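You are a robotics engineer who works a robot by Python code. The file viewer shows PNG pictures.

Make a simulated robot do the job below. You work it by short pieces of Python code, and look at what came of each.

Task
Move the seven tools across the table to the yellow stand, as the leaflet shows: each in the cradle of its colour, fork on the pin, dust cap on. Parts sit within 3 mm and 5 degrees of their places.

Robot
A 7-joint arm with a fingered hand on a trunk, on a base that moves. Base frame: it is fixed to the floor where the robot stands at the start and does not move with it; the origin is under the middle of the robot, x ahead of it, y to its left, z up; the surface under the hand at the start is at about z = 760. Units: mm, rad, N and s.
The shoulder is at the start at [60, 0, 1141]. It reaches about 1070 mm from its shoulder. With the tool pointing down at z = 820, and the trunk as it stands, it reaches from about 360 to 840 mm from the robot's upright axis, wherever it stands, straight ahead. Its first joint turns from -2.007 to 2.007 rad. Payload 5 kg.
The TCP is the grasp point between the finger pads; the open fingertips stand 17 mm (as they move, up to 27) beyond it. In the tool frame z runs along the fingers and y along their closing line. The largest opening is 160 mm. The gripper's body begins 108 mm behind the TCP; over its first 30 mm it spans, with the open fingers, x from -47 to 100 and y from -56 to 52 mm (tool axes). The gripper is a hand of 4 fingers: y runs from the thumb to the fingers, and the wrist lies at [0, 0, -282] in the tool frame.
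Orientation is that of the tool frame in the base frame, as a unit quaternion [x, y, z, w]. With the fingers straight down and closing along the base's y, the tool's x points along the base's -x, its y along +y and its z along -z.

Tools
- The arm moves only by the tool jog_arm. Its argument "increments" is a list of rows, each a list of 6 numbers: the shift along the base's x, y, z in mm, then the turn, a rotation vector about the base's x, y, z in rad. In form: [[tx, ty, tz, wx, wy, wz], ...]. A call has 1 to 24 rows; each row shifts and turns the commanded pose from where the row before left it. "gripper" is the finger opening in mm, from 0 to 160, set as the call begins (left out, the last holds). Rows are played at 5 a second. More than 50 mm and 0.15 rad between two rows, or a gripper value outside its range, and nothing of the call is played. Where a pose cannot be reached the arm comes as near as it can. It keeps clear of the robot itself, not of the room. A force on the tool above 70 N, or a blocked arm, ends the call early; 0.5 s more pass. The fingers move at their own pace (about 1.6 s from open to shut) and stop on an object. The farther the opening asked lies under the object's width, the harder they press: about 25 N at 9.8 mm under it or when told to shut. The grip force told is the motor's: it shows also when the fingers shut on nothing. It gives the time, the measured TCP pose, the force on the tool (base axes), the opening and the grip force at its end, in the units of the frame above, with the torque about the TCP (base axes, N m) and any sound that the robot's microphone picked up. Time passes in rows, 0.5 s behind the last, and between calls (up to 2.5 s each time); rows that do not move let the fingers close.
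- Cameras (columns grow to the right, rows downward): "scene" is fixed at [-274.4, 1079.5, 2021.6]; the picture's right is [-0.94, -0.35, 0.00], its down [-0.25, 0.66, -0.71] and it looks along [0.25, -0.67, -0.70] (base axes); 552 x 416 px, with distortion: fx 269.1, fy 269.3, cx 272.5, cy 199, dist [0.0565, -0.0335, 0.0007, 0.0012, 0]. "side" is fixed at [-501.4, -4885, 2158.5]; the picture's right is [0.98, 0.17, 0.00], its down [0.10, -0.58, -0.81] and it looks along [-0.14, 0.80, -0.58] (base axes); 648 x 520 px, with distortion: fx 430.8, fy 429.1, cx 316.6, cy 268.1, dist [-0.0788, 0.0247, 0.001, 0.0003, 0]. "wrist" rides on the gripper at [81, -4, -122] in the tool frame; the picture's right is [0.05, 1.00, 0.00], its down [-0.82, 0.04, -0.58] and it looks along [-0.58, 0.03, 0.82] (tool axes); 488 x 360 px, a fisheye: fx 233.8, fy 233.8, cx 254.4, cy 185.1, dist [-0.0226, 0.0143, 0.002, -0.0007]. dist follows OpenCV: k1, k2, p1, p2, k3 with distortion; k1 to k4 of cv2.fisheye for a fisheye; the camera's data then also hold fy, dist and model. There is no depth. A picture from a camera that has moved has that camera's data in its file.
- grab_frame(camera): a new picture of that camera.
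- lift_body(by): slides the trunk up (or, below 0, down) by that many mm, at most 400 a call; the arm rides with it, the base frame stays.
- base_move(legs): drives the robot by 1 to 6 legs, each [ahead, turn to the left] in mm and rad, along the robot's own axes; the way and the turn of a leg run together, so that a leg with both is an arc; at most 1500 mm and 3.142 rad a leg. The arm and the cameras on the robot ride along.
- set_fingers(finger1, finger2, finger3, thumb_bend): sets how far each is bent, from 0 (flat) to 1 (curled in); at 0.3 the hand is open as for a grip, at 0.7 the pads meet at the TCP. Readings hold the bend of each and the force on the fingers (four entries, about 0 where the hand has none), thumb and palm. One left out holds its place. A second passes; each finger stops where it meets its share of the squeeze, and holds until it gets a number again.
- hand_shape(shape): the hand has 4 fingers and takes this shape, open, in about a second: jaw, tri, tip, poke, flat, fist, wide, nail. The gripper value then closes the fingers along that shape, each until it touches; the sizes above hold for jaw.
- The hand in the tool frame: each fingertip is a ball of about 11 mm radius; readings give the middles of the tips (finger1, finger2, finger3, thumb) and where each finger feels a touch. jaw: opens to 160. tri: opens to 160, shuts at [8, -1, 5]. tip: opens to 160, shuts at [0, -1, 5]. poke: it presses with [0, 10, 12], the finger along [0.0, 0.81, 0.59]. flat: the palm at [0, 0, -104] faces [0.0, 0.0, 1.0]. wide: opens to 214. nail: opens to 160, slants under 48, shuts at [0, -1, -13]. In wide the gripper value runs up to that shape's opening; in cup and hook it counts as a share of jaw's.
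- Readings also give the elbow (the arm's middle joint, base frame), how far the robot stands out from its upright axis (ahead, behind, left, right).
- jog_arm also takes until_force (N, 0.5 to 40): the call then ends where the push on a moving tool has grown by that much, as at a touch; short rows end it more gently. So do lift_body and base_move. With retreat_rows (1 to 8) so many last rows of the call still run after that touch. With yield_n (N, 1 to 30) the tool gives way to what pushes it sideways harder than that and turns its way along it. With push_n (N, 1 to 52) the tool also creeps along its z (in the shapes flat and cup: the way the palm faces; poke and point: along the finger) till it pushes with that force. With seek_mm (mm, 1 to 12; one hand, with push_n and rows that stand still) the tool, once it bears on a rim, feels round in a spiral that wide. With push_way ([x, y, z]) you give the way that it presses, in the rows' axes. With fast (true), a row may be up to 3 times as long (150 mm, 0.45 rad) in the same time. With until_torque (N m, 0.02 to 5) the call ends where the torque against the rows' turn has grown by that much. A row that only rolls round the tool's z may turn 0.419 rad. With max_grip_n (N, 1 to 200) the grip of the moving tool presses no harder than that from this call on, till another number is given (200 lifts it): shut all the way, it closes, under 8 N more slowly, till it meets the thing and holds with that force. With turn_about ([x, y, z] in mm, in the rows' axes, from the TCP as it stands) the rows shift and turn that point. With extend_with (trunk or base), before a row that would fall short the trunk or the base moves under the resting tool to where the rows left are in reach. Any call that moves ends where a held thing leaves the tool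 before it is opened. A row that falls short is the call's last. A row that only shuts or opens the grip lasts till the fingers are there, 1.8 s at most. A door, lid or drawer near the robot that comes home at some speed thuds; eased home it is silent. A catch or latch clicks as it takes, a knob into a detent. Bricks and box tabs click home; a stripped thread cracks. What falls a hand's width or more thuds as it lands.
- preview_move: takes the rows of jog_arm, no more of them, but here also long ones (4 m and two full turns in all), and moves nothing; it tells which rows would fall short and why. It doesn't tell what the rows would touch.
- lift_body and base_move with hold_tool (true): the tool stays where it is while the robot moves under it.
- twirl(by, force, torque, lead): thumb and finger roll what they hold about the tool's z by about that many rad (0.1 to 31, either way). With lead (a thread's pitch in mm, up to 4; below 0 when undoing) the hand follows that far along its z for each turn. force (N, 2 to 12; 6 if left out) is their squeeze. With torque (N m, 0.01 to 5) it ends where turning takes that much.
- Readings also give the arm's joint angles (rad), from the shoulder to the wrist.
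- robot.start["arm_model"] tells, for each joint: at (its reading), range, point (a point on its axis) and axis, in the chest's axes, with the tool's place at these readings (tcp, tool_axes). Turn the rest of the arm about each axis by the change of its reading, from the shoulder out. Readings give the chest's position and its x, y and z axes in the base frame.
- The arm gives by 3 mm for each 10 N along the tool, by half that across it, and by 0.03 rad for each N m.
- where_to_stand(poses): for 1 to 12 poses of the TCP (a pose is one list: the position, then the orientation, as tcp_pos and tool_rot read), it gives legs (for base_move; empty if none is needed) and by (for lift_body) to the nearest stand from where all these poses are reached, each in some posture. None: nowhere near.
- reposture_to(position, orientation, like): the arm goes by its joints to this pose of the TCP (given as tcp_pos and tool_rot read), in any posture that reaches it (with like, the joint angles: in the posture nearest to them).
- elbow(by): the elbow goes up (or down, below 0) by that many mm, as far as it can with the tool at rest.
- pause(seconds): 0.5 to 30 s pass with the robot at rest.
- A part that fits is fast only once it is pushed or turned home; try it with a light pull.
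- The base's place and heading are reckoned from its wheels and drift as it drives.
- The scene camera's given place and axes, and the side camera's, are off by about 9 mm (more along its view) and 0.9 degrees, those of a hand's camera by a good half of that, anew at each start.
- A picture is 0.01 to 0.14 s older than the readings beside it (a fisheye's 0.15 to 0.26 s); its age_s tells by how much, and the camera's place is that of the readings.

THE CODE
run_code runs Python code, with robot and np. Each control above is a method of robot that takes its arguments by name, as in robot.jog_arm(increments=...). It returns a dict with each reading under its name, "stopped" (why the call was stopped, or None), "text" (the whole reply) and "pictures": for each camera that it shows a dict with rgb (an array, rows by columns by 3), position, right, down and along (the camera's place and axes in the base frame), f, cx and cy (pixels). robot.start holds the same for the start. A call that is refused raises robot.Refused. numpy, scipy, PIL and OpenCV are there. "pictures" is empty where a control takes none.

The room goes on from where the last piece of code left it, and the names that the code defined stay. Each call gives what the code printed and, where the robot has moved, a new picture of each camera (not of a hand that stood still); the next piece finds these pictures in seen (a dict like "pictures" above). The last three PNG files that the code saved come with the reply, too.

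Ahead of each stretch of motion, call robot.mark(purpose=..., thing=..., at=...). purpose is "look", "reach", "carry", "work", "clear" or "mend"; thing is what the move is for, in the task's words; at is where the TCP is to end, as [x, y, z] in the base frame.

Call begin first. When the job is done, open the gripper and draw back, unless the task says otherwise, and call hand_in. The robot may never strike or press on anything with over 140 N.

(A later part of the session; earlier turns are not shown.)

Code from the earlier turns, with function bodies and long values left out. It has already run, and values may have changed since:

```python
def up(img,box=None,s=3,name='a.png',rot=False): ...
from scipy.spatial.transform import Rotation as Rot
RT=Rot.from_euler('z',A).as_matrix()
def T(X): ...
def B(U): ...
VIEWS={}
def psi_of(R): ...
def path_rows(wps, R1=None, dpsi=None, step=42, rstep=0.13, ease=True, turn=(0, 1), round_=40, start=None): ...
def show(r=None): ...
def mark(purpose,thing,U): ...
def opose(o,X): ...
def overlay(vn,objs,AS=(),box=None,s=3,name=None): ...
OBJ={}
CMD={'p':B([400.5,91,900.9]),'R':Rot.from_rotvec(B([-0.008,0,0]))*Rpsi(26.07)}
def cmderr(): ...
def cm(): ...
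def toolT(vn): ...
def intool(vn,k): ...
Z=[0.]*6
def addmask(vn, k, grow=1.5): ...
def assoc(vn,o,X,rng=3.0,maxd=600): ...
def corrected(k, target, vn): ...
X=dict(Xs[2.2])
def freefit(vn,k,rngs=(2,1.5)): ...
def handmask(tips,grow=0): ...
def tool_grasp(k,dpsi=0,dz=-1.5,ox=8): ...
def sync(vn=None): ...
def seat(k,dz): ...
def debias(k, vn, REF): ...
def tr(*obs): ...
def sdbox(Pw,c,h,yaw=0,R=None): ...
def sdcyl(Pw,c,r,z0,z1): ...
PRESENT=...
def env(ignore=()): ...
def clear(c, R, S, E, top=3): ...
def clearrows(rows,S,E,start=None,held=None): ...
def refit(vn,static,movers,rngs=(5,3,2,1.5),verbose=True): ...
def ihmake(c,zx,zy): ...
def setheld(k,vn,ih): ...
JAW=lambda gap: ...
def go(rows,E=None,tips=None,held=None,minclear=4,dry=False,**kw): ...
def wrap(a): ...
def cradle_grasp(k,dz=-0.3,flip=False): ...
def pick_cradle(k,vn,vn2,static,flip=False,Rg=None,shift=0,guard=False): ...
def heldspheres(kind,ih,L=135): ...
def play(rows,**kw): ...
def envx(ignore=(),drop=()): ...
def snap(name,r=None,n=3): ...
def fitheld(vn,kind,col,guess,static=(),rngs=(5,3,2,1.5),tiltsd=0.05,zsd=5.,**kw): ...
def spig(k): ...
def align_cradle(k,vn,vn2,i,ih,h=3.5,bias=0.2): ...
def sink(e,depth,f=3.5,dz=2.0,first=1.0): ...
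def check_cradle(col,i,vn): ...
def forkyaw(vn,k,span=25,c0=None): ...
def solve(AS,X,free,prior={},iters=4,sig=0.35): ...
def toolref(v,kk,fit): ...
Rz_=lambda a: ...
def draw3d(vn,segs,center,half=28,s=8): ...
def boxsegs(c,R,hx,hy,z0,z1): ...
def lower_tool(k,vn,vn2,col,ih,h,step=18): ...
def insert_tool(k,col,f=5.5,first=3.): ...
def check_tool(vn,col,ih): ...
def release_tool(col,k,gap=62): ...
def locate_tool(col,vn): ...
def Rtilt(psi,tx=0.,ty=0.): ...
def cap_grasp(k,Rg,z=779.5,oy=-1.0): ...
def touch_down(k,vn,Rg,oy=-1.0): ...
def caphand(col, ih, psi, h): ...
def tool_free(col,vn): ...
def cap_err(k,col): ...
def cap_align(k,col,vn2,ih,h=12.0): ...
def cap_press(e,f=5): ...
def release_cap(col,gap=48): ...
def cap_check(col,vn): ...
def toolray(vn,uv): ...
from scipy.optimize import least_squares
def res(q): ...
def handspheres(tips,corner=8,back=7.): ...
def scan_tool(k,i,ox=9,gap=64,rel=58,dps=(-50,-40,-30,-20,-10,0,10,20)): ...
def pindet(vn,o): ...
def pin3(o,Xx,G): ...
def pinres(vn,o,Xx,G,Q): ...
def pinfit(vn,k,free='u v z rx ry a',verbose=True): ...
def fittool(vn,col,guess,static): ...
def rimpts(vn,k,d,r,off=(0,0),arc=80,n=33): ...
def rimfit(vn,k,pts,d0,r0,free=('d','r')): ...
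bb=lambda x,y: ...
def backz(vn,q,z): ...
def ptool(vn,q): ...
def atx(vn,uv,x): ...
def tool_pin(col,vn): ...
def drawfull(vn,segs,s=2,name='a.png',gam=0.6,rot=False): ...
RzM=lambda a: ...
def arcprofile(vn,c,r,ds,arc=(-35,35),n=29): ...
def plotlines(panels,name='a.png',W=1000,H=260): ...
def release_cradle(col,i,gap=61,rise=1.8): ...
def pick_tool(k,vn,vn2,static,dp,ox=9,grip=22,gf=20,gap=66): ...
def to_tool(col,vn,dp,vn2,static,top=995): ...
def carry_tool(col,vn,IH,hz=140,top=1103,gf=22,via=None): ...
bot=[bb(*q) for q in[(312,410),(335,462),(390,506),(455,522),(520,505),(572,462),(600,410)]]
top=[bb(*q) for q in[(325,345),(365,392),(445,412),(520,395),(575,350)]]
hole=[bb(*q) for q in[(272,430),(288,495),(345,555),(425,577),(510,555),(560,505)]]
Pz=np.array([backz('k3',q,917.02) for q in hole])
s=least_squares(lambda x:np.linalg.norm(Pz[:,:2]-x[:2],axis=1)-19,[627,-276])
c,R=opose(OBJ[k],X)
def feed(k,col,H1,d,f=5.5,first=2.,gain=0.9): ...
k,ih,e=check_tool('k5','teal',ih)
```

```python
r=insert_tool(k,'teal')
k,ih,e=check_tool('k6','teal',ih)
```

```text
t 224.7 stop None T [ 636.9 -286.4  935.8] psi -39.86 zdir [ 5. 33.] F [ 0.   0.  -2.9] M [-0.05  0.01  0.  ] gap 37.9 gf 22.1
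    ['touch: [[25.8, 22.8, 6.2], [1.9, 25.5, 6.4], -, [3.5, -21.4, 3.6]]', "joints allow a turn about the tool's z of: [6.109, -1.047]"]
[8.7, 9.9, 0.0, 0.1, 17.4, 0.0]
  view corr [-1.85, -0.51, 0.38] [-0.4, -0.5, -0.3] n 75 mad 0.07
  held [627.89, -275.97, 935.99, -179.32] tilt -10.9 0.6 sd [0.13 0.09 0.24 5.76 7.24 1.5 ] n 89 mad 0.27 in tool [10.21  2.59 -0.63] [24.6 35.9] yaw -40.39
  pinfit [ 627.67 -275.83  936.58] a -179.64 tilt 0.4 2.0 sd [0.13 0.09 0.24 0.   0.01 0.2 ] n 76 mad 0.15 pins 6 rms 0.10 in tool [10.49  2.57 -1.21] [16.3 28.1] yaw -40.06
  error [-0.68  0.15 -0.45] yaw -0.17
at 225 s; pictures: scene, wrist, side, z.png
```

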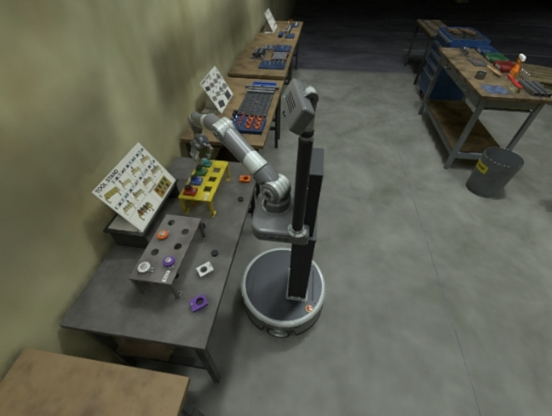

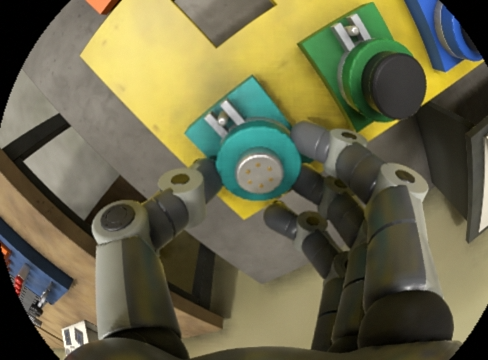

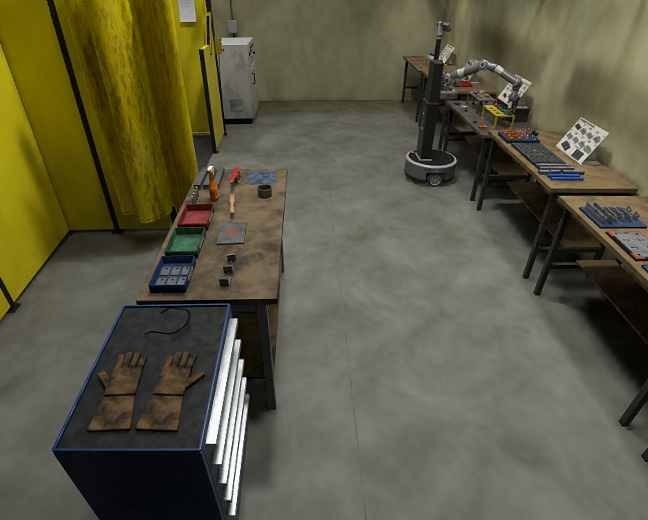

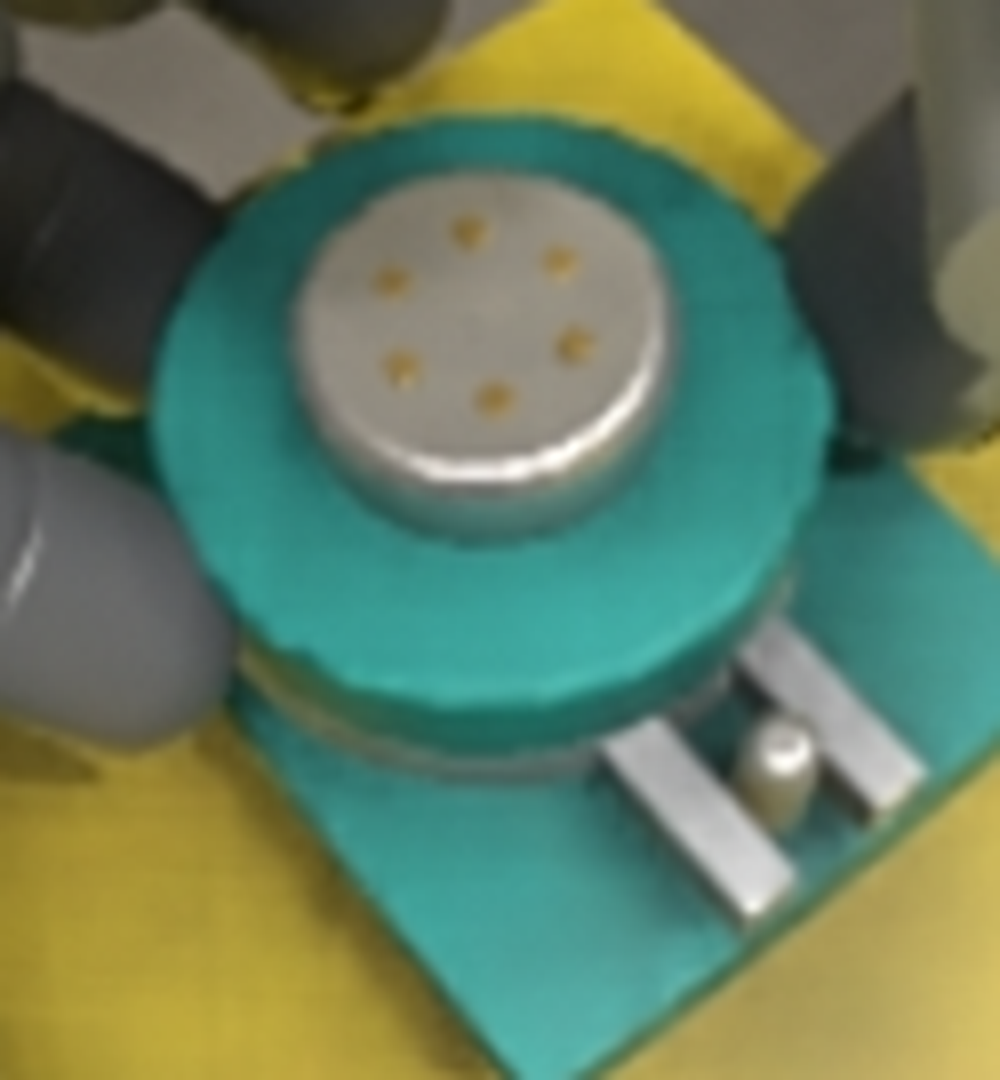

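```python
release_tool('teal',k,gap=62); tool_pin('teal','k7')
for q in('p2','p3','p0','p5'): print(q,opose(OBJ[q],X)[0])
print({vn:(np.round(toolT(vn)[0]).tolist(),round(psi_of(Rot.from_matrix(RT@toolT(vn)[1])))) for vn in VIEWS if VIEWS[vn].get('model') and 'fish' in str(VIEWS[vn].get('model'))})
```

```text
t 226.2 stop None T [ 636.1 -285.1  934.6] psi -40.20 zdir [ 4. 31.] F [ 1.4 -0.9 -0.6] M [0.01 0.01 0.01] gap 61.4 gf 0.1
    ['mean force: [0.3, -0.38, -0.54]', "joints allow a turn about the tool's z of: [6.109, -1.047]"]
None
  pinfit [ 628.07 -275.69  936.22] a -179.42 tilt 0 0 sd [0.09 0.06 0.16 0.1 ] n 114 mad 0.21 pins 6 rms 0.06 in tool [10.13  2.75 -1.83] [17.4 26. ] yaw -40.74
  seated tool [-0.28  0.28 -0.8 ] yaw 0.06
p2 [521.92 144.39 775.08]
p3 [665.66 118.26 775.08]
p0 [387.02 318.23 775.08]
p5 [ 350.68 -116.39  775.08]
{'start': ([502.0, 211.0, 1163.0], -11), 'b1': ([283.0, -325.0, 1163.0], -94), 'b2': ([455.0, 469.0, 1162.0], 2), 'a1': ([424.0, 231.0, 1049.0], 12), 'a2': ([399.0, 92.0, 903.0], 26), 'a3': ([400.0, 93.0, 808.0], 25), 'a4': ([437.0, 144.0, 787.0], 15), 'a5': ([437.0, 144.0, 785.0], 15), 'a6': ([446.0, 151.0, 785.0], 15), 'r1': ([611.0, 6.0, 939.0], 1), 'r2': ([611.0, 6.0, 924.0], 1), 'r3': ([612.0, 6.0, 924.0], 1), 'r4': ([613.0, 6.0, 919.0], 1), 'r5': ([590.0, 70.0, 1007.0], 8), 't1': ([529.0, 408.0, 975.0], 42), 't2': ([529.0, 407.0, 937.0], 43), 't3': ([631.0, 6.0, 1101.0], 1), 't4': ([631.0, 5.0, 998.0], 0), 't5': ([631.0, 5.0, 938.0], 0), 't6': ([560.0, 60.0, 1002.0], 10), 'c1': ([367.0, 191.0, 817.0], 40), 'c2': ([368.0, 194.0, 761.0], 40), 'c3': ([367.0, 195.0, 759.0], 40), 'c4': ([625.0, 3.0, 956.0], 25), 'c5': ([625.0, 7.0, 949.0], 25), 'c6': ([626.0, 7.0, 934.0], 25), 'c7': ([591.0, 111.0, 1013.0], 10), 'd1': ([479.0, 678.0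, 818.0], -77), 'd2': ([478.0, 680.0, 786.0], -77), 'd2g': ([478.0, 680.0, 785.0], -77), 'd3': ([620.0, -87.0, 935.0], -179), 'd4': ([619.0, -88.0, 929.0], -179), 'd5': ([619.0, -89.0, 919.0], -179), 'd6': ([600.0, -41.0, 1008.0], -135), 'e1': ([628.0, 264.0, 973.0], 14), 'e2': ([631.0, 264.0, 939.0], 14), 'e2g': ([632.0, 265.0, 937.0], 14), 'e3': ([634.0, -88.0, 1078.0], -6), 'e4': ([636.0, -92.0, 1018.0], -7), 'e5': ([634.0, -93.0, 939.0], -7), 'e6': ([634.0, -93.0, 939.0], -7), 'f1': ([415.0, -186.0, 801.0], 0), 'f2': ([414.0, -186.0, 779.0], 0), 'f3': ([414.0, -186.0, 779.0], 0), 'f4': ([413.0, -186.0, 806.0], 0), 'f5': ([626.0, -94.0, 970.0], 0), 'f6': ([627.0, -92.0, 964.0], 0), 'f7': ([625.0, -92.0, 954.0], 0), 'f8': ([625.0, -92.0, 953.0], 0), 'g1': ([388.0, -22.0, 820.0], -113), 'g2': ([405.0, -26.0, 786.0], -114), 'g2g': ([405.0, -26.0, 785.0], -114), 'g3': ([622.0, -182.0, 934.0], 1), 'g4': ([624.0, -183.0, 928.0], 1), 'g5': ([624.0, -183.0, 920.0], 1), 'g6': ([625.0, -183.0, 921.0], 1), 'h1': ([528.0, 301.0, 974.0], -87), 'h2': ([525.0, 300.0, 936.0], -87), 'h2g': ([524.0, 299.0, 935.0], -87), 'h3': ([634.0, -191.0, 1075.0], -40), 'h4': ([631.0, -190.0, 1045.0], -40), 'h5': ([631.0, -192.0, 982.0], -40), 'h6': ([631.0, -191.0, 935.0], -41), 'h7': ([631.0, -190.0, 935.0], -41), 'i1': ([757.0, -203.0, 914.0], -180), 'i2': ([756.0, -175.0, 802.0], 180), 'i3': ([755.0, -172.0, 778.0], 180), 'i4': ([757.0, -173.0, 779.0], -180), 'i5': ([628.0, -176.0, 971.0], 180), 'i6': ([627.0, -180.0, 967.0], 180), 'i7': ([627.0, -179.0, 955.0], 180), 'i8': ([627.0, -179.0, 954.0], 180), 'j1': ([777.0, 457.0, 921.0], -112), 'j2': ([778.0, 452.0, 786.0], -110), 'j2g': ([778.0, 452.0, 786.0], -110), 'j3': ([619.0, -276.0, 936.0], 0), 'j4': ([622.0, -275.0, 929.0], 1), 'j5': ([622.0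, -277.0, 925.0], 1), 'j6': ([624.0, -275.0, 920.0], 1), 'j7': ([624.0, -275.0, 920.0], 1), 'j8': ([622.0, -275.0, 920.0], 1), 'k1': ([628.0, 445.0, 973.0], -49), 'k2': ([627.0, 442.0, 935.0], -49), 'k2g': ([626.0, 442.0, 934.0], -49), 'k3': ([633.0, -284.0, 1076.0], -40), 'k4': ([636.0, -283.0, 1065.0], -40), 'k5': ([634.0, -286.0, 983.0], -40), 'k6': ([634.0, -284.0, 935.0], -40), 'k7': ([634.0, -284.0, 934.0], -40)}
at 226 s; pictures: scene, wrist, side
```

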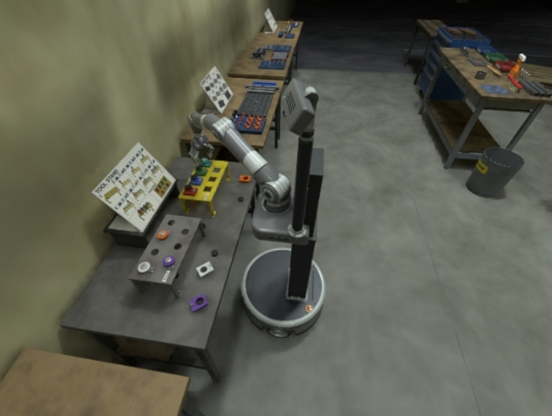

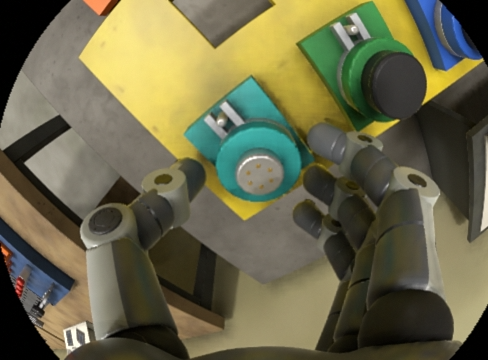

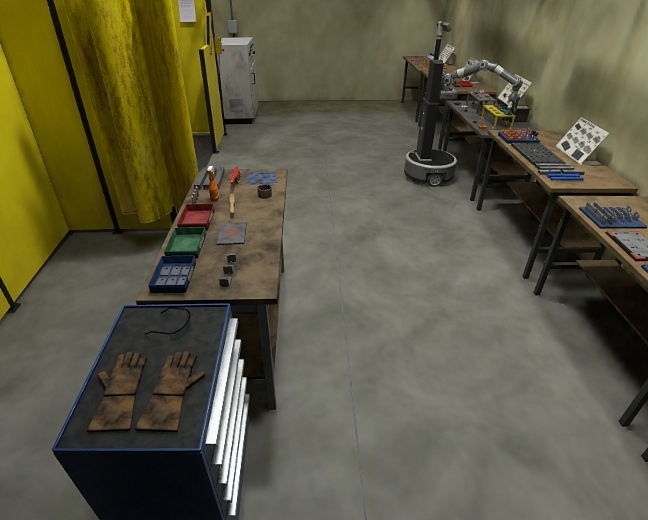

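```python
def allsegs(c,R,hx,hy,z0,z1):
    P_=[c+R@np.array([sx*hx,sy*hy,0]) for sx,sy in[(1,1),(1,-1),(-1,-1),(-1,1)]]; s=[]
    for i in range(4):
        a,b=P_[i],P_[(i+1)%4]; s+=[(a+[0,0,z0],b+[0,0,z0]),(a+[0,0,z1],b+[0,0,z1]),(a+[0,0,z0],a+[0,0,z1])]
    return s
LEGS={'rl1':(486,218,910),'rl2':(665,219,910),'sl1':(486,48,895),'sl2':(666,50,895)}
def gapsegs():
    s=allsegs(np.array([572.5,402.7,912.5]),RzM(.75),99.5,194.3,-5.2,5.2)+allsegs(np.array([577.8,-136,896.8]),RzM(.62),99.5,194.5,-5.2,5.2)
    for u,v,t in LEGS.values(): s+=allsegs(np.array([u,v,0.]),np.eye(3),10,10,761,t)
    return s
drawfull('c7',gapsegs(),3,'a.png',0.75,True); drawfull('a2',gapsegs(),3,'b.png',0.75,True); drawfull('a5',gapsegs(),3,'c.png',0.75,True)
```

```text
at 226 s; pictures: a.png, b.png, c.png
```

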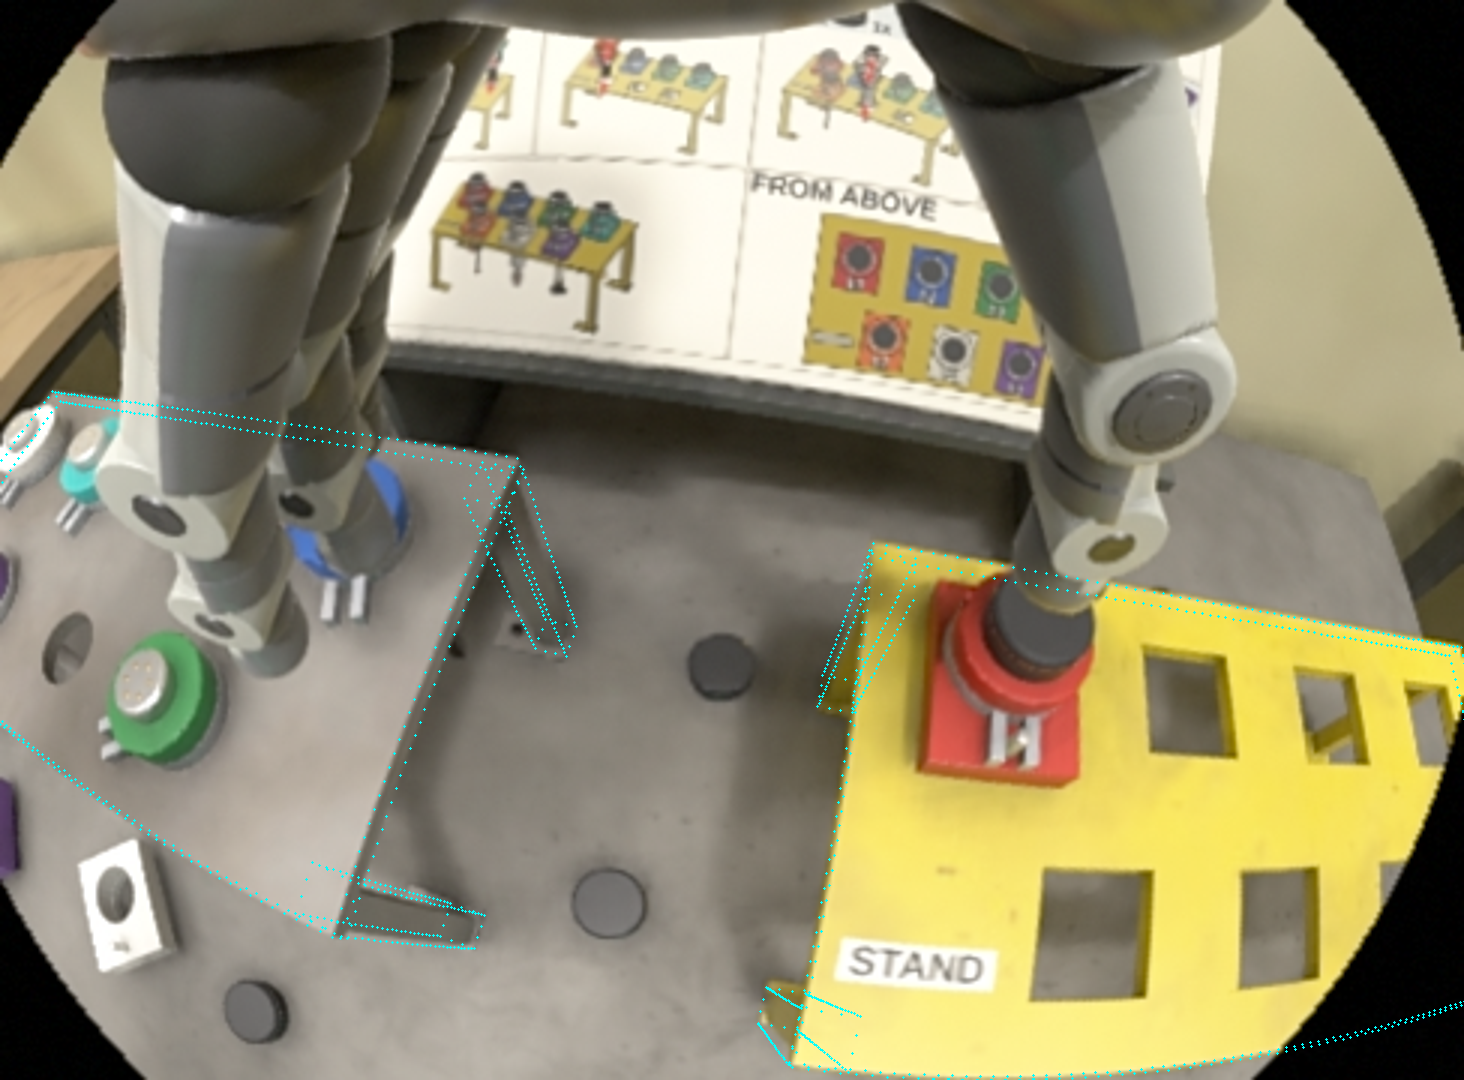

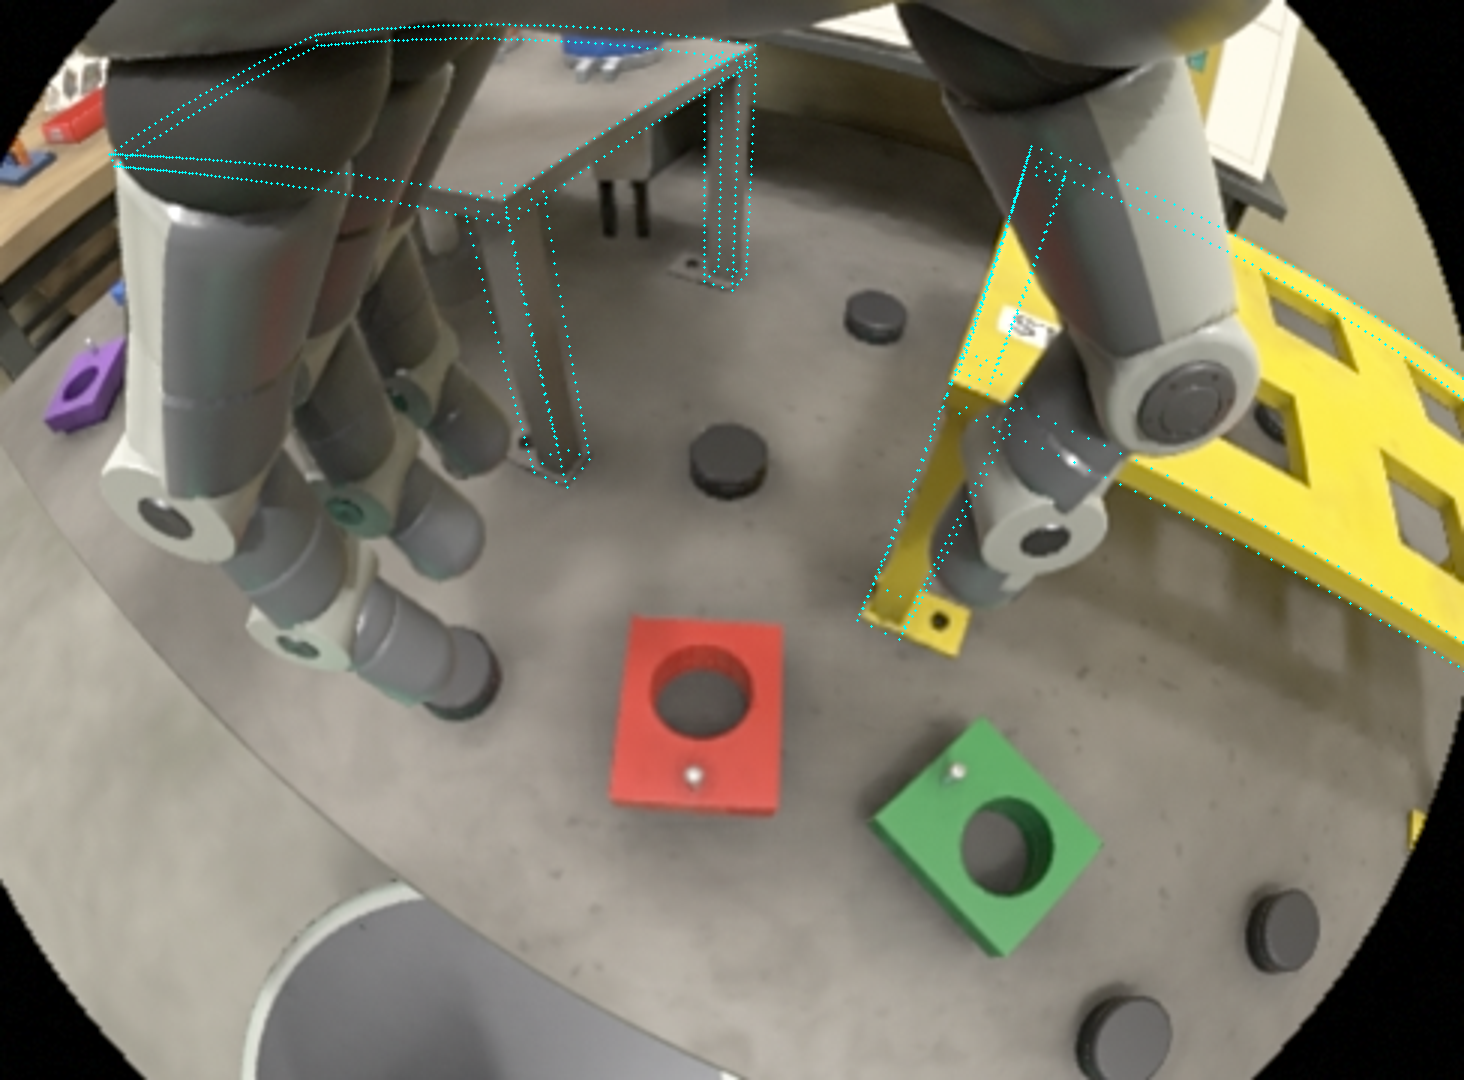

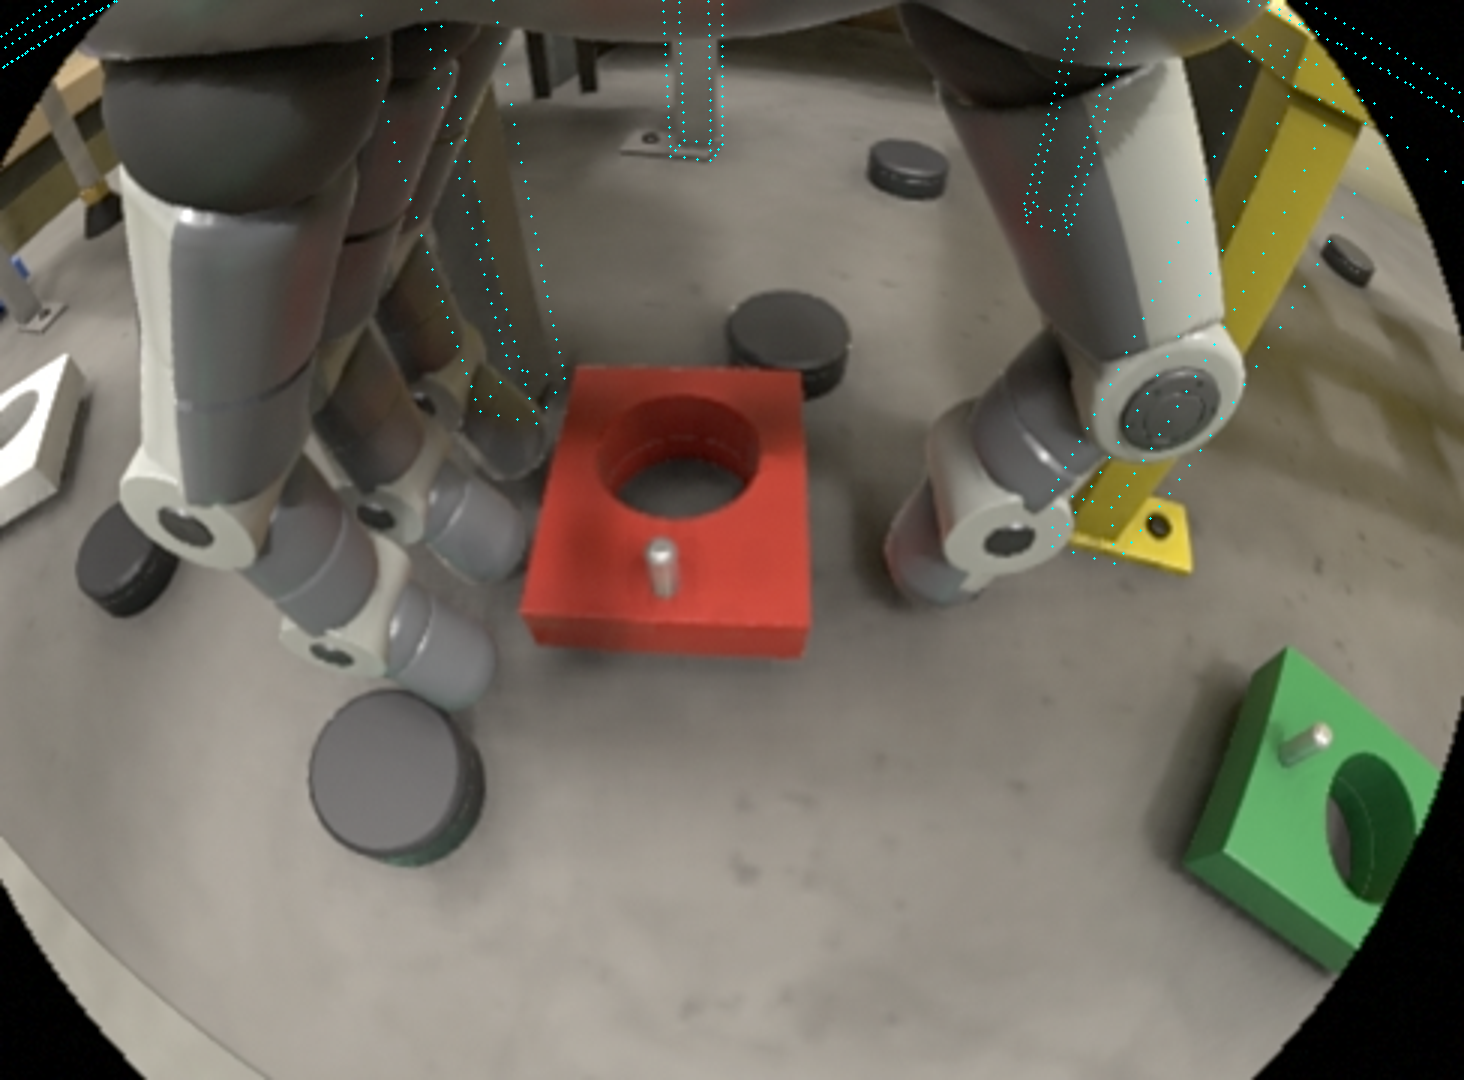

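```python
_env0=env
def env(ignore=()):
    E=_env0(ignore)
    for n,(u,v,top) in {'rl1':(485.5,217,910),'rl2':(665,219,910),'sl1':(486,48.5,895),'sl2':(666,50.5,895)}.items():
        E[n]=lambda P_,u=u,v=v,top=top:sdbox(P_,[u,v,(top+762)/2],[8.5,8.5,(top-762)/2])
    return E
near=lambda E,c,r=330:{k_:f for k_,f in E.items() if f(np.array([c+[0,0,100]]))[0]<r}
S46=handspheres(JAW(46))
for q in('p2','p3'):
    E=near(env([q]),opose(OBJ[q],X)[0]); print(q,list(E))
    for psi in range(-270,90,10):
        Rg=Rtilt(psi,-0.02); g=cap_grasp(q,Rg); ty=T(Rg.as_matrix()[:,1]); c0=clear(g,Rg,S46,E,1)[0]
        best=max((clear(g+ty*o,Rg,S46,E,1)[0],o) for o in(-8,-4,0,4,8))
        if best[0][0]>-3: print('  ',psi,c0,best)
```

```text
p2 ['rack', 'stand', 'rl1', 'rl2', 'sl1', 'sl2', 'rim', 'box', 'leaflet', 's_blue', 't_purple', 's_red', 'st_green', 'st_blue', 'p3', 't_orange', 'c_white', 'p5', 's_green', 'p0', 'st_red']
   -210 (-8.8, 'rack', 'body') ((-1.9, 'rack', 'body'), 8)
   -200 (-6.3, 'rack', 'body') ((1.1, 'rack', 'body'), 8)
   -190 (-2.0, 'rack', 'body') ((5.8, 'rack', 'body'), 8)
   -180 (4.0, 'rack', 'body') ((8.0, 'rack', 'body'), 4)
   -170 (-1.2, 'rack', 'body') ((5.7, 'sl1', 'f3'), 8)
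   -160 (-6.6, 'rl1', 'thumb') ((0.7, 'rl1', 'thumb'), 8)
   -150 (-8.5, 'rack', 'body') ((-1.5, 'rack', 'body'), 8)
   -50 (-6.9, 'rack', 'cam') ((-1.8, 'rack', 'cam'), -8)
   -40 (-4.3, 'rack', 'body') ((1.8, 'rack', 'body'), -8)
   -30 (-3.1, 'rack', 'body') ((3.7, 'rack', 'body'), -8)
   -20 (-0.2, 'rack', 'body') ((5.2, 'rl1', 'f1'), -8)
   -10 (-4.3, 'rl1', 'f1') ((-1.8, 'rl1', 'f1'), -8)
   0 (-8.1, 'rl1', 'f1') ((-0.1, 'rl1', 'f1'), -8)
   10 (-1.9, 'rl1', 'f1') ((5.9, 'rl1', 'f1'), -8)
   20 (-1.5, 'rl1', 'f2') ((6.1, 'rl1', 'f2'), -8)
   30 (-2.8, 'rack', 'body') ((4.2, 'rack', 'body'), -8)
   40 (-4.2, 'rack', 'body') ((2.0, 'rack', 'body'), -8)
p3 ['rack', 'stand', 'rl1', 'rl2', 'sl1', 'sl2', 'rim', 'box', 'leaflet', 'wall', 's_blue', 's_red', 'st_green', 'st_blue', 't_orange', 's_green', 'st_red', 'p2']
   -250 (-3.3, 'stand', 'cam') ((-2.0, 'rim', 'body'), -4)
   -120 (-1.7, 'stand', 'body') ((-1.2, 'stand', 'body'), -4)
   -110 (-2.7, 'rack', 'cam') ((0.8, 'rack', 'cam'), 4)
   -20 (-5.4, 'stand', 'body') ((-1.5, 'sl2', 'thumb'), 8)
   20 (-10.0, 'stand', 'body') ((-2.5, 'stand', 'body'), 8)
at 226 s; pictures: none, as the robot has not moved
```

```python
from scipy.optimize import minimize
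def clr(c,R,S,E):
    Pw=S[:,:3]@(RT.T@R.as_matrix()).T+c; return min((f(Pw)-S[:,3]).min() for f in E.values())
def gpose(q,psi,tx,ty,oy,ox=0):
    R=Rtilt(psi,tx,ty); Rm=RT.T@R.as_matrix(); return cap_grasp(q,R)+Rm[:,1]*oy+Rm[:,0]*ox,R
TIP=lambda gap:[[30,124,-17],[0,gap/2+10,6],[-30,124,-17],[0,-gap/2-12.5,4]]
keys=['rack','stand','rl1','rl2','sl1','sl2','rim','box','leaflet','s_red','st_red']
E={k_:env()[k_] for k_ in keys}
for q in('p3','p2'):
  for nm,S,tyb in(('jaw',S46,0.03),('tip',handspheres(TIP(46)),0.6)):
    res_=[]
    for p0 in range(-270,90,30):
      for ty0 in([0] if nm=='jaw' else[-0.25,0.25]):
        f=lambda x:-clr(*gpose(q,x[0]*50,x[1],x[2],x[3]*100),S,E)
        s=minimize(f,[p0/50,-0.02,ty0,0],method='Powell',bounds=[(p0/50-.35,p0/50+.35),(-0.05,0.02),(-tyb,tyb),(-0.04,0.04)],options=dict(xtol=2e-3,ftol=1e-2,maxfev=250))
        res_.append((round(-s.fun,1),round(s.x[0]*50),round(s.x[1],3),round(s.x[2],3),round(s.x[3]*100,1)))
    print(q,nm); 
    for r_ in sorted(res_,reverse=True)[:5]: print('   ',[float(v) for v in r_],clear(*gpose(q,*r_[1:]),S,E,3))
```

```text
p3 jaw
    [3.3, -114.0, -0.01, -0.007, 0.0] [(2.8, 'rack', 'cam'), (3.4, 'stand', 'body'), (3.9, 'rim', 'body')]
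    [1.2, -21.0, 0.019, -0.029, 3.9] [(1.1, 'sl2', 'thumb'), (1.9, 'stand', 'body'), (6.7, 'rl2', 'f1')]
    [-0.6, -249.0, -0.04, 0.015, -0.0] [(-0.6, 'stand', 'cam'), (-0.5, 'rim', 'body'), (0.2, 'sl2', 'cam')]
    [-2.8, -17.0, -0.024, -0.025, 2.8] [(-3.3, 'sl2', 'thumb'), (-2.4, 'stand', 'body'), (11.2, 'rl2', 'f1')]
    [-3.9, -77.0, -0.021, 0.03, -3.9] [(-3.9, 'rack', 'cam'), (-3.7, 'stand', 'body'), (-0.7, 'rl2', 'cam')]
p3 tip
    [5.1, -268.0, -0.044, 0.252, 3.9] [(5.1, 'rack', 'body'), (5.1, 'stand', 'cam'), (7.7, 'rl2', 'body')]
    [4.9, -266.0, -0.049, 0.25, 4.0] [(4.9, 'stand', 'cam'), (5.0, 'rack', 'body'), (7.6, 'rl2', 'body')]
    [3.5, -9.0, 0.019, -0.31, -0.0] [(3.1, 'rl2', 'f3'), (3.3, 'sl2', 'thumb'), (5.7, 'stand', 'body')]
    [3.4, -10.0, -0.0, -0.317, 0.0] [(2.7, 'rl2', 'f1'), (3.6, 'stand', 'body'), (3.9, 'sl2', 'thumb')]
    [3.3, -257.0, -0.012, 0.243, -0.4] [(3.0, 'rack', 'body'), (3.4, 'stand', 'cam'), (6.2, 'rl2', 'body')]
p2 jaw
    [11.1, -179.0, 0.019, -0.019, 1.2] [(11.0, 'rack', 'body'), (11.1, 'sl1', 'f3'), (12.1, 'rl1', 'body')]
    [6.6, 14.0, -0.049, 0.008, -3.9] [(6.5, 'rl1', 'f1'), (10.2, 'rack', 'body'), (12.8, 'stand', 'body')]
    [6.6, 14.0, -0.049, 0.008, -3.9] [(6.5, 'rl1', 'f1'), (10.2, 'rack', 'body'), (12.8, 'stand', 'body')]
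    [6.5, -193.0, 0.019, -0.029, 3.9] [(6.3, 'rack', 'body'), (7.3, 'rl1', 'body'), (14.3, 'sl1', 'f2')]
    [4.8, -167.0, 0.019, -0.03, 3.9] [(4.5, 'rl1', 'thumb'), (5.4, 'rack', 'body'), (9.7, 'sl1', 'f3')]
p2 tip
    [10.7, -14.0, -0.02, 0.249, -0.0] [(10.7, 'rack', 'body'), (11.0, 'stand', 'body'), (20.7, 'sl1', 'thumb')]
    [10.7, -14.0, -0.02, 0.249, -0.0] [(10.7, 'rack', 'body'), (11.0, 'stand', 'body'), (20.7, 'sl1', 'thumb')]
    [5.9, -178.0, 0.0, -0.287, 3.9] [(5.5, 'sl1', 'f3'), (9.4, 'rack', 'body'), (14.3, 'stand', 'f3')]
    [5.4, -33.0, -0.02, 0.124, 0.0] [(5.4, 'rack', 'body'), (5.5, 'stand', 'body'), (13.0, 'rl1', 'cam')]
    [5.0, -43.0, -0.044, 0.048, -3.9] [(5.0, 'stand', 'body'), (5.1, 'rack', 'body'), (6.7, 'rl1', 'cam')]
at 226 s; pictures: none, as the robot has not moved
```

```python
up(VIEWS['c3']['rgb'],None,2,'a.png',True)
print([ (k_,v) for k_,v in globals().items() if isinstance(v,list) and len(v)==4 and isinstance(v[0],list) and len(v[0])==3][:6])
```

```text
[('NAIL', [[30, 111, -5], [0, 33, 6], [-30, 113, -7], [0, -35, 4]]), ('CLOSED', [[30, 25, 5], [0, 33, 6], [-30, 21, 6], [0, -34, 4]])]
at 226 s; pictures: a.png
```

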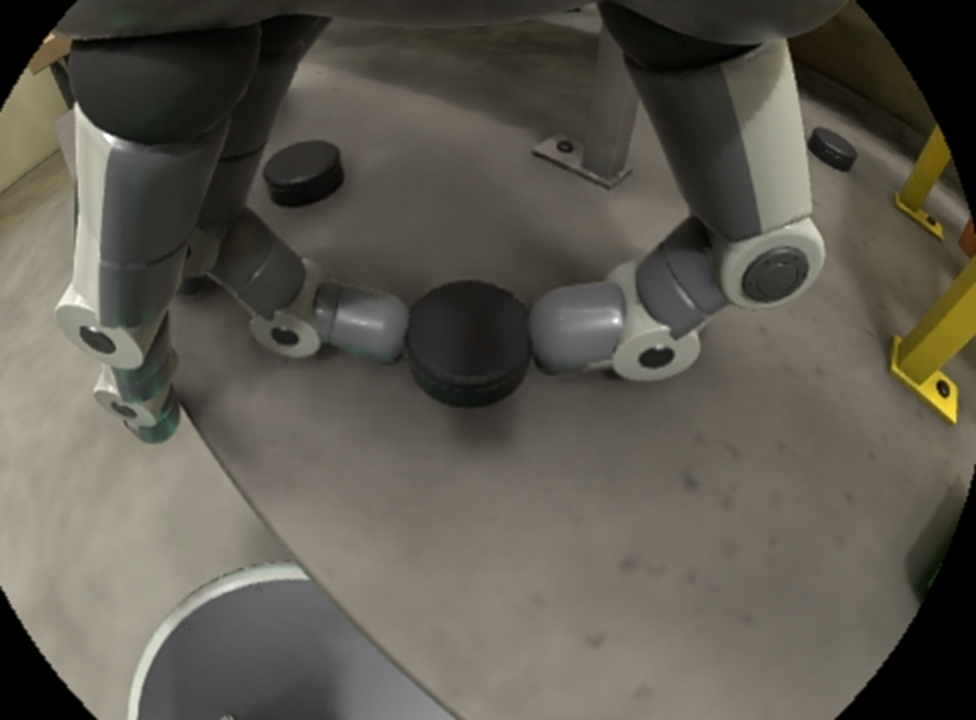

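```python
def leave_tool(vn,k,shift=2.2):
    sync(vn); sh=B(toolT(vn)[1][:,1]*shift); sh[2]=0
    up_=[[float(sh[0]),float(sh[1]),6,0,0,0],[0,0,14,0,0,0],[0,0,22,0,0,0]]
    return up_,(CMD['p']+[sh[0],sh[1],42],CMD['R'])
up_,st=leave_tool('k7','st_teal'); g1=T(st[0]); Rg=Rtilt(-40,-0.02); g=cap_grasp('p5',Rg); h=g+[0,0,24]
rows=up_+path_rows([[g1[0]-5,g1[1],992],[h[0]+25,h[1]-15,985],[h[0],h[1],860],h],Rg,start=st,turn=(0.1,0.8),round_=[15,80,40],step=46)+[Z,Z]
cl=clearrows(rows[3:],handspheres(JAW(62)),env(['p5']),start=st); print(cl); assert cl[0]>12
mark('reach','dust cap',g)
r=go(rows)
snap('l1'); AS=refit('l1',[],['p5'])
```

```text
(29.0, 'st_green', 'f1', 0)
plan 17 rows; every row is in reach ; clear (99,)
t 229.7 stop None T [ 352.3 -117.9  802.7] psi -39.88 zdir [14. 20.] F [-0.8 -0.1 -0.3] M [0.02 0.02 0.02] gap 62.0 gf 0.0
    ['mean force: [0.48, 0.2, -0.26]', "joints allow a turn about the tool's z of: [6.283, -2.094]"]
   meas-cmd [ 1.   -2.2  -0.82] [ 4.6 -1.2  2.1]
  view corr [-0.0, -0.0, -0.34] [-0.0, 0.0, -0.0] n 74 mad 0.20
   p5 [351.69, -116.69, 0.0] moved [ 1.  -0.3] n 74 in tool [ 0.46 -2.9  27.57]
at 230 s; pictures: scene, wrist, side
```

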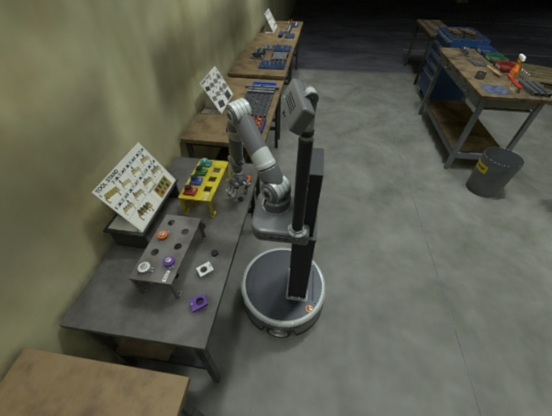

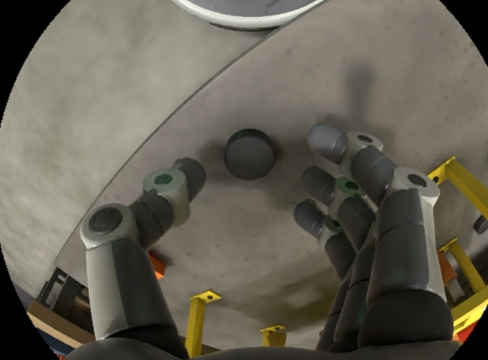

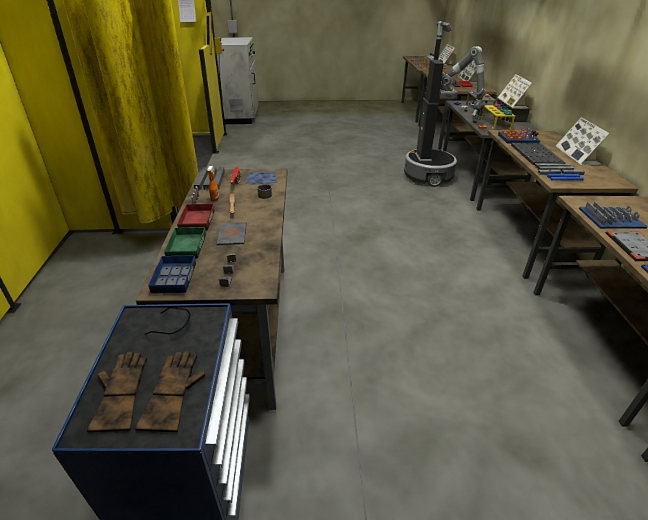

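```python
def touch_down(k,vn,Rg,oy=-1.0,**kw):
    sync(vn); g=cap_grasp(k,Rg,oy=oy); z0=T(CMD['p'])[2]
    rows=path_rows([g+[0,0,z0-g[2]-8]],Rg,start=cm(),step=5,ease=False)
    n=int(np.ceil((z0-8-(g[2]+3))/5)); rows+=[[0,0,-float((z0-8-g[2]-3)/n),0,0,0]]*n+[[0,0,-1.5,0,0,0]]*5
    r=play(rows,until_force=2.5,**kw); show(); print(r['finger forces'],r.get('touch')); return r
def pinch_cap(k,vn):
    snap(vn); refit(vn,[],[k]); c=intool(vn,k)[0]
    if abs(c[0])>1.8 or abs(c[1]+1)>3 or not 1.2<c[2]<4.6: raise RuntimeError('cap not centred')
    r=play([Z],gripper=24,max_grip_n=9); show(); print(r['fingertips'],r['finger forces'])
    IH=ihmake([c[0],2.6,3.0],-0.02,0.082)
    snap(vn+'g'); kk,ih,AS=fitheld(vn+'g','cap','black',IH,[],tiltsd=0.03,zsd=1.0,rngs=(4,3,2,1.5))
    up(VIEWS[vn+'g']['rgb'],(170,100,340,240),5,'z.png',True); return IH
r=touch_down('p5','l1',Rg,gripper=54)
IH=pinch_cap('p5','l2')
```

```text
t 232.1 stop stopped in row 9: the force on the tool changed by as much as was asked; the commanded pose now lies on the row's line, as far along as the tool got T [ 352.6 -116.6  779.5] psi -40.35 zdir [13.  9.] F [ 0.3 -0.2  1.1] M [-0.03  0.06  0.01] gap 53.9 gf 0.2
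    ['touch: [-, -, -, [5.2, -45.0, 18.6]]', "joints allow a turn about the tool's z of: [6.283, -2.269]", "stopped in row 9: the force on the tool changed by as much as was asked; the commanded pose now lies on the row's line, as far along as the tool got"]
[0.0, 0.1, 0.0, 0.0, 0.9, 0.1] [None, None, None, [5.2, -45.0, 18.6]]
  view corr [-0.0, 0.0, 0.12] [-0.1, -0.1, 0.0] n 70 mad 0.22
   p5 [350.72, -116.49, 0.0] moved [-0.97  0.2 ] n 70 in tool [ 0.02 -1.01  3.95]
t 233.4 stop None T [ 352.7 -116.7  779.4] psi -40.35 zdir [15.  8.] F [-0.6  0.1 -0.3] M [0.01 0.02 0.  ] gap 31.8 gf 9.2
    ['mean force: [0.06, -0.01, 0.8]', 'touch: [-, [-0.9, 21.3, 5.5], -, [0.6, -15.5, 3.4]]', "joints allow a turn about the tool's z of: [6.283, -2.269]"]
[[29.8, 21.6, 5.3], [-0.4, 30.5, 7.1], [-30.3, 23.1, 4.9], [0.6, -26.6, 3.3]] [0.0, 4.9, 0.0, 0.0, 5.1, 0.0]
  held [353.32, -113.41, 775.98, 139.72] tilt -51.8 83.3 sd [ 0.18  0.18  0.4  12.87  9.17] n 77 mad 0.27 in tool [0.02 3.04 2.9 ] [-34.1 111.3] yaw 0.16
at 233 s; pictures: scene, wrist, side, z.png
```

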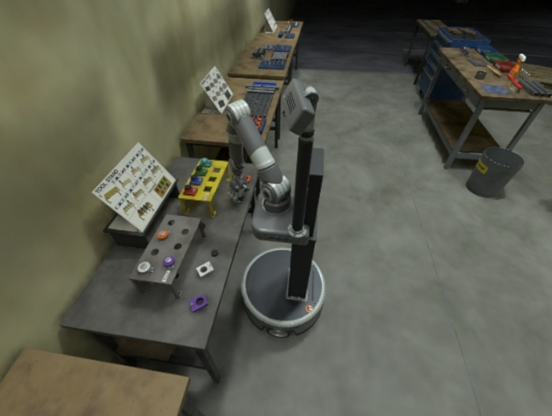

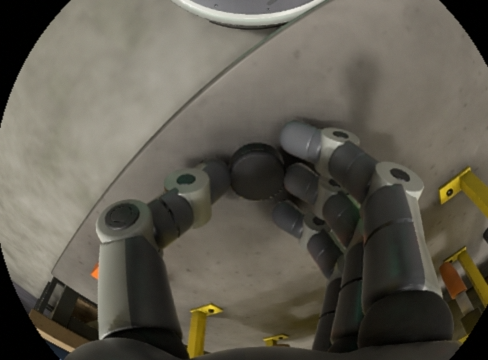

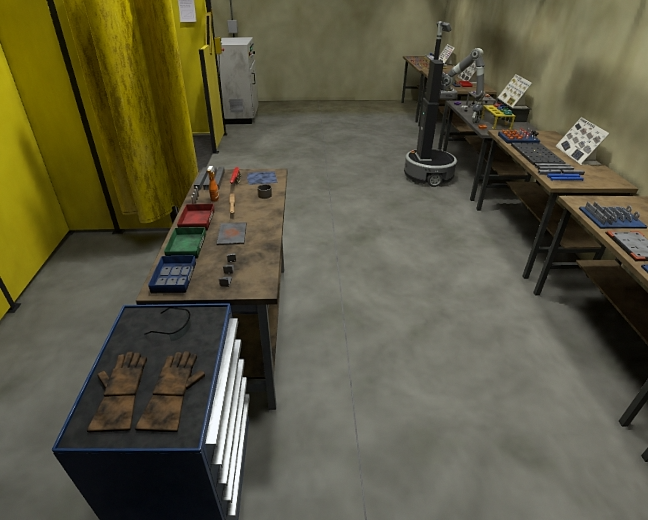

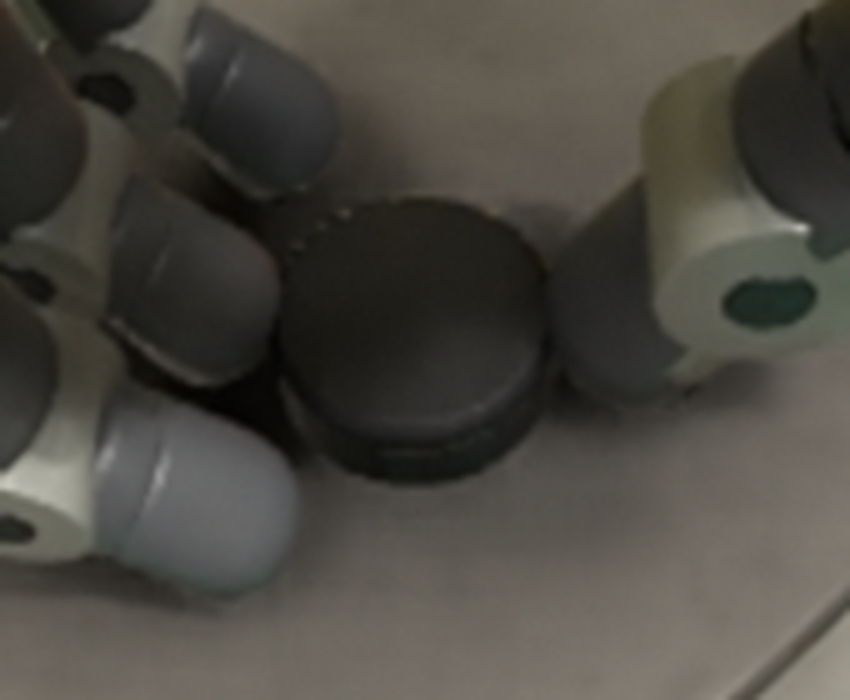

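```python
def carry_cap(q,col,IH,psi,vn2,via,rounds,turn=(0.3,0.9),**kw):
    PRESENT.discard(q); sync(); g0=T(CMD['p'])
    hp,hR=caphand(col,IH,psi,32); print(hp)
    up_=[[0,0,6,0,0,0]]; st=(CMD['p']+[0,0,6],CMD['R'])
    rows=up_+path_rows(via(g0)+[[hp[0],hp[1],993],hp],hR,start=st,turn=turn,round_=rounds+[14],step=46,**kw)+[Z,Z]
    mark('carry','dust cap',hp-[0,0,17])
    r=go(rows[:24] if len(rows)==25 else rows,env(),held=heldspheres('cap',IH)); print(r['fingertips'],r['finger forces'])
    snap(vn2); k,ih,AS=fitheld(vn2,'cap','black',IH,['stand'],tiltsd=0.02,zsd=0.7,rngs=(3,2,1.5,1.5)); print(cap_err(k,col))
    overlay(vn2,[OBJ[k],OBJ['st_'+col]],AS,box=(200,95,315,225),s=7,name='z.png'); return k,ih
IH=ihmake([0,2.9,3.0],-0.02,0.10)
k,ih=carry_cap('p5','teal',IH,-40,'l3',lambda g0:[[g0[0],g0[1],850],[g0[0]+30,g0[1]-20,990]],[30,70])
```

```text
[ 625.98 -278.09  970.92]
plan 16 rows; every row is in reach ; clear (9.0, 'st_teal', 'held', 13)
t 237.0 stop None T [ 624.8 -277.8  970.4] psi -39.95 zdir [76. 65.] F [-0.4  0.2  0.3] M [-0.01 -0.01  0.03] gap 27.1 gf 8.3
    ['mean force: [0.23, 0.0, -0.24]', 'touch: [-, [-1.5, 21.5, 6.6], -, [0.1, -16.0, 5.1]]', "joints allow a turn about the tool's z of: [6.283, -1.047]"]
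   meas-cmd [-1.23  0.26 -0.52] [1.9 3.2 1.8]
[[29.9, 19.5, 5.1], [-0.4, 30.5, 7.1], [-29.7, 20.6, 5.1], [0.1, -25.6, 4.0]] [0.0, 6.5, 0.1, 0.0, 6.4, 0.1]
  view corr [-0.83, 0.47, 0.2] [0.1, -0.6, 0.0] n 76 mad 0.06
  held [625.7, -273.66, 967.07, 140.17] tilt 9.8 26.9 sd [ 0.21  0.17  0.38 11.41  8.64] n 73 mad 0.27 in tool [0.03 3.31 3.24] [-42.2 108.9] yaw 0.25
[-2.75  2.17 16.85]
at 237 s; pictures: scene, wrist, side, z.png
```

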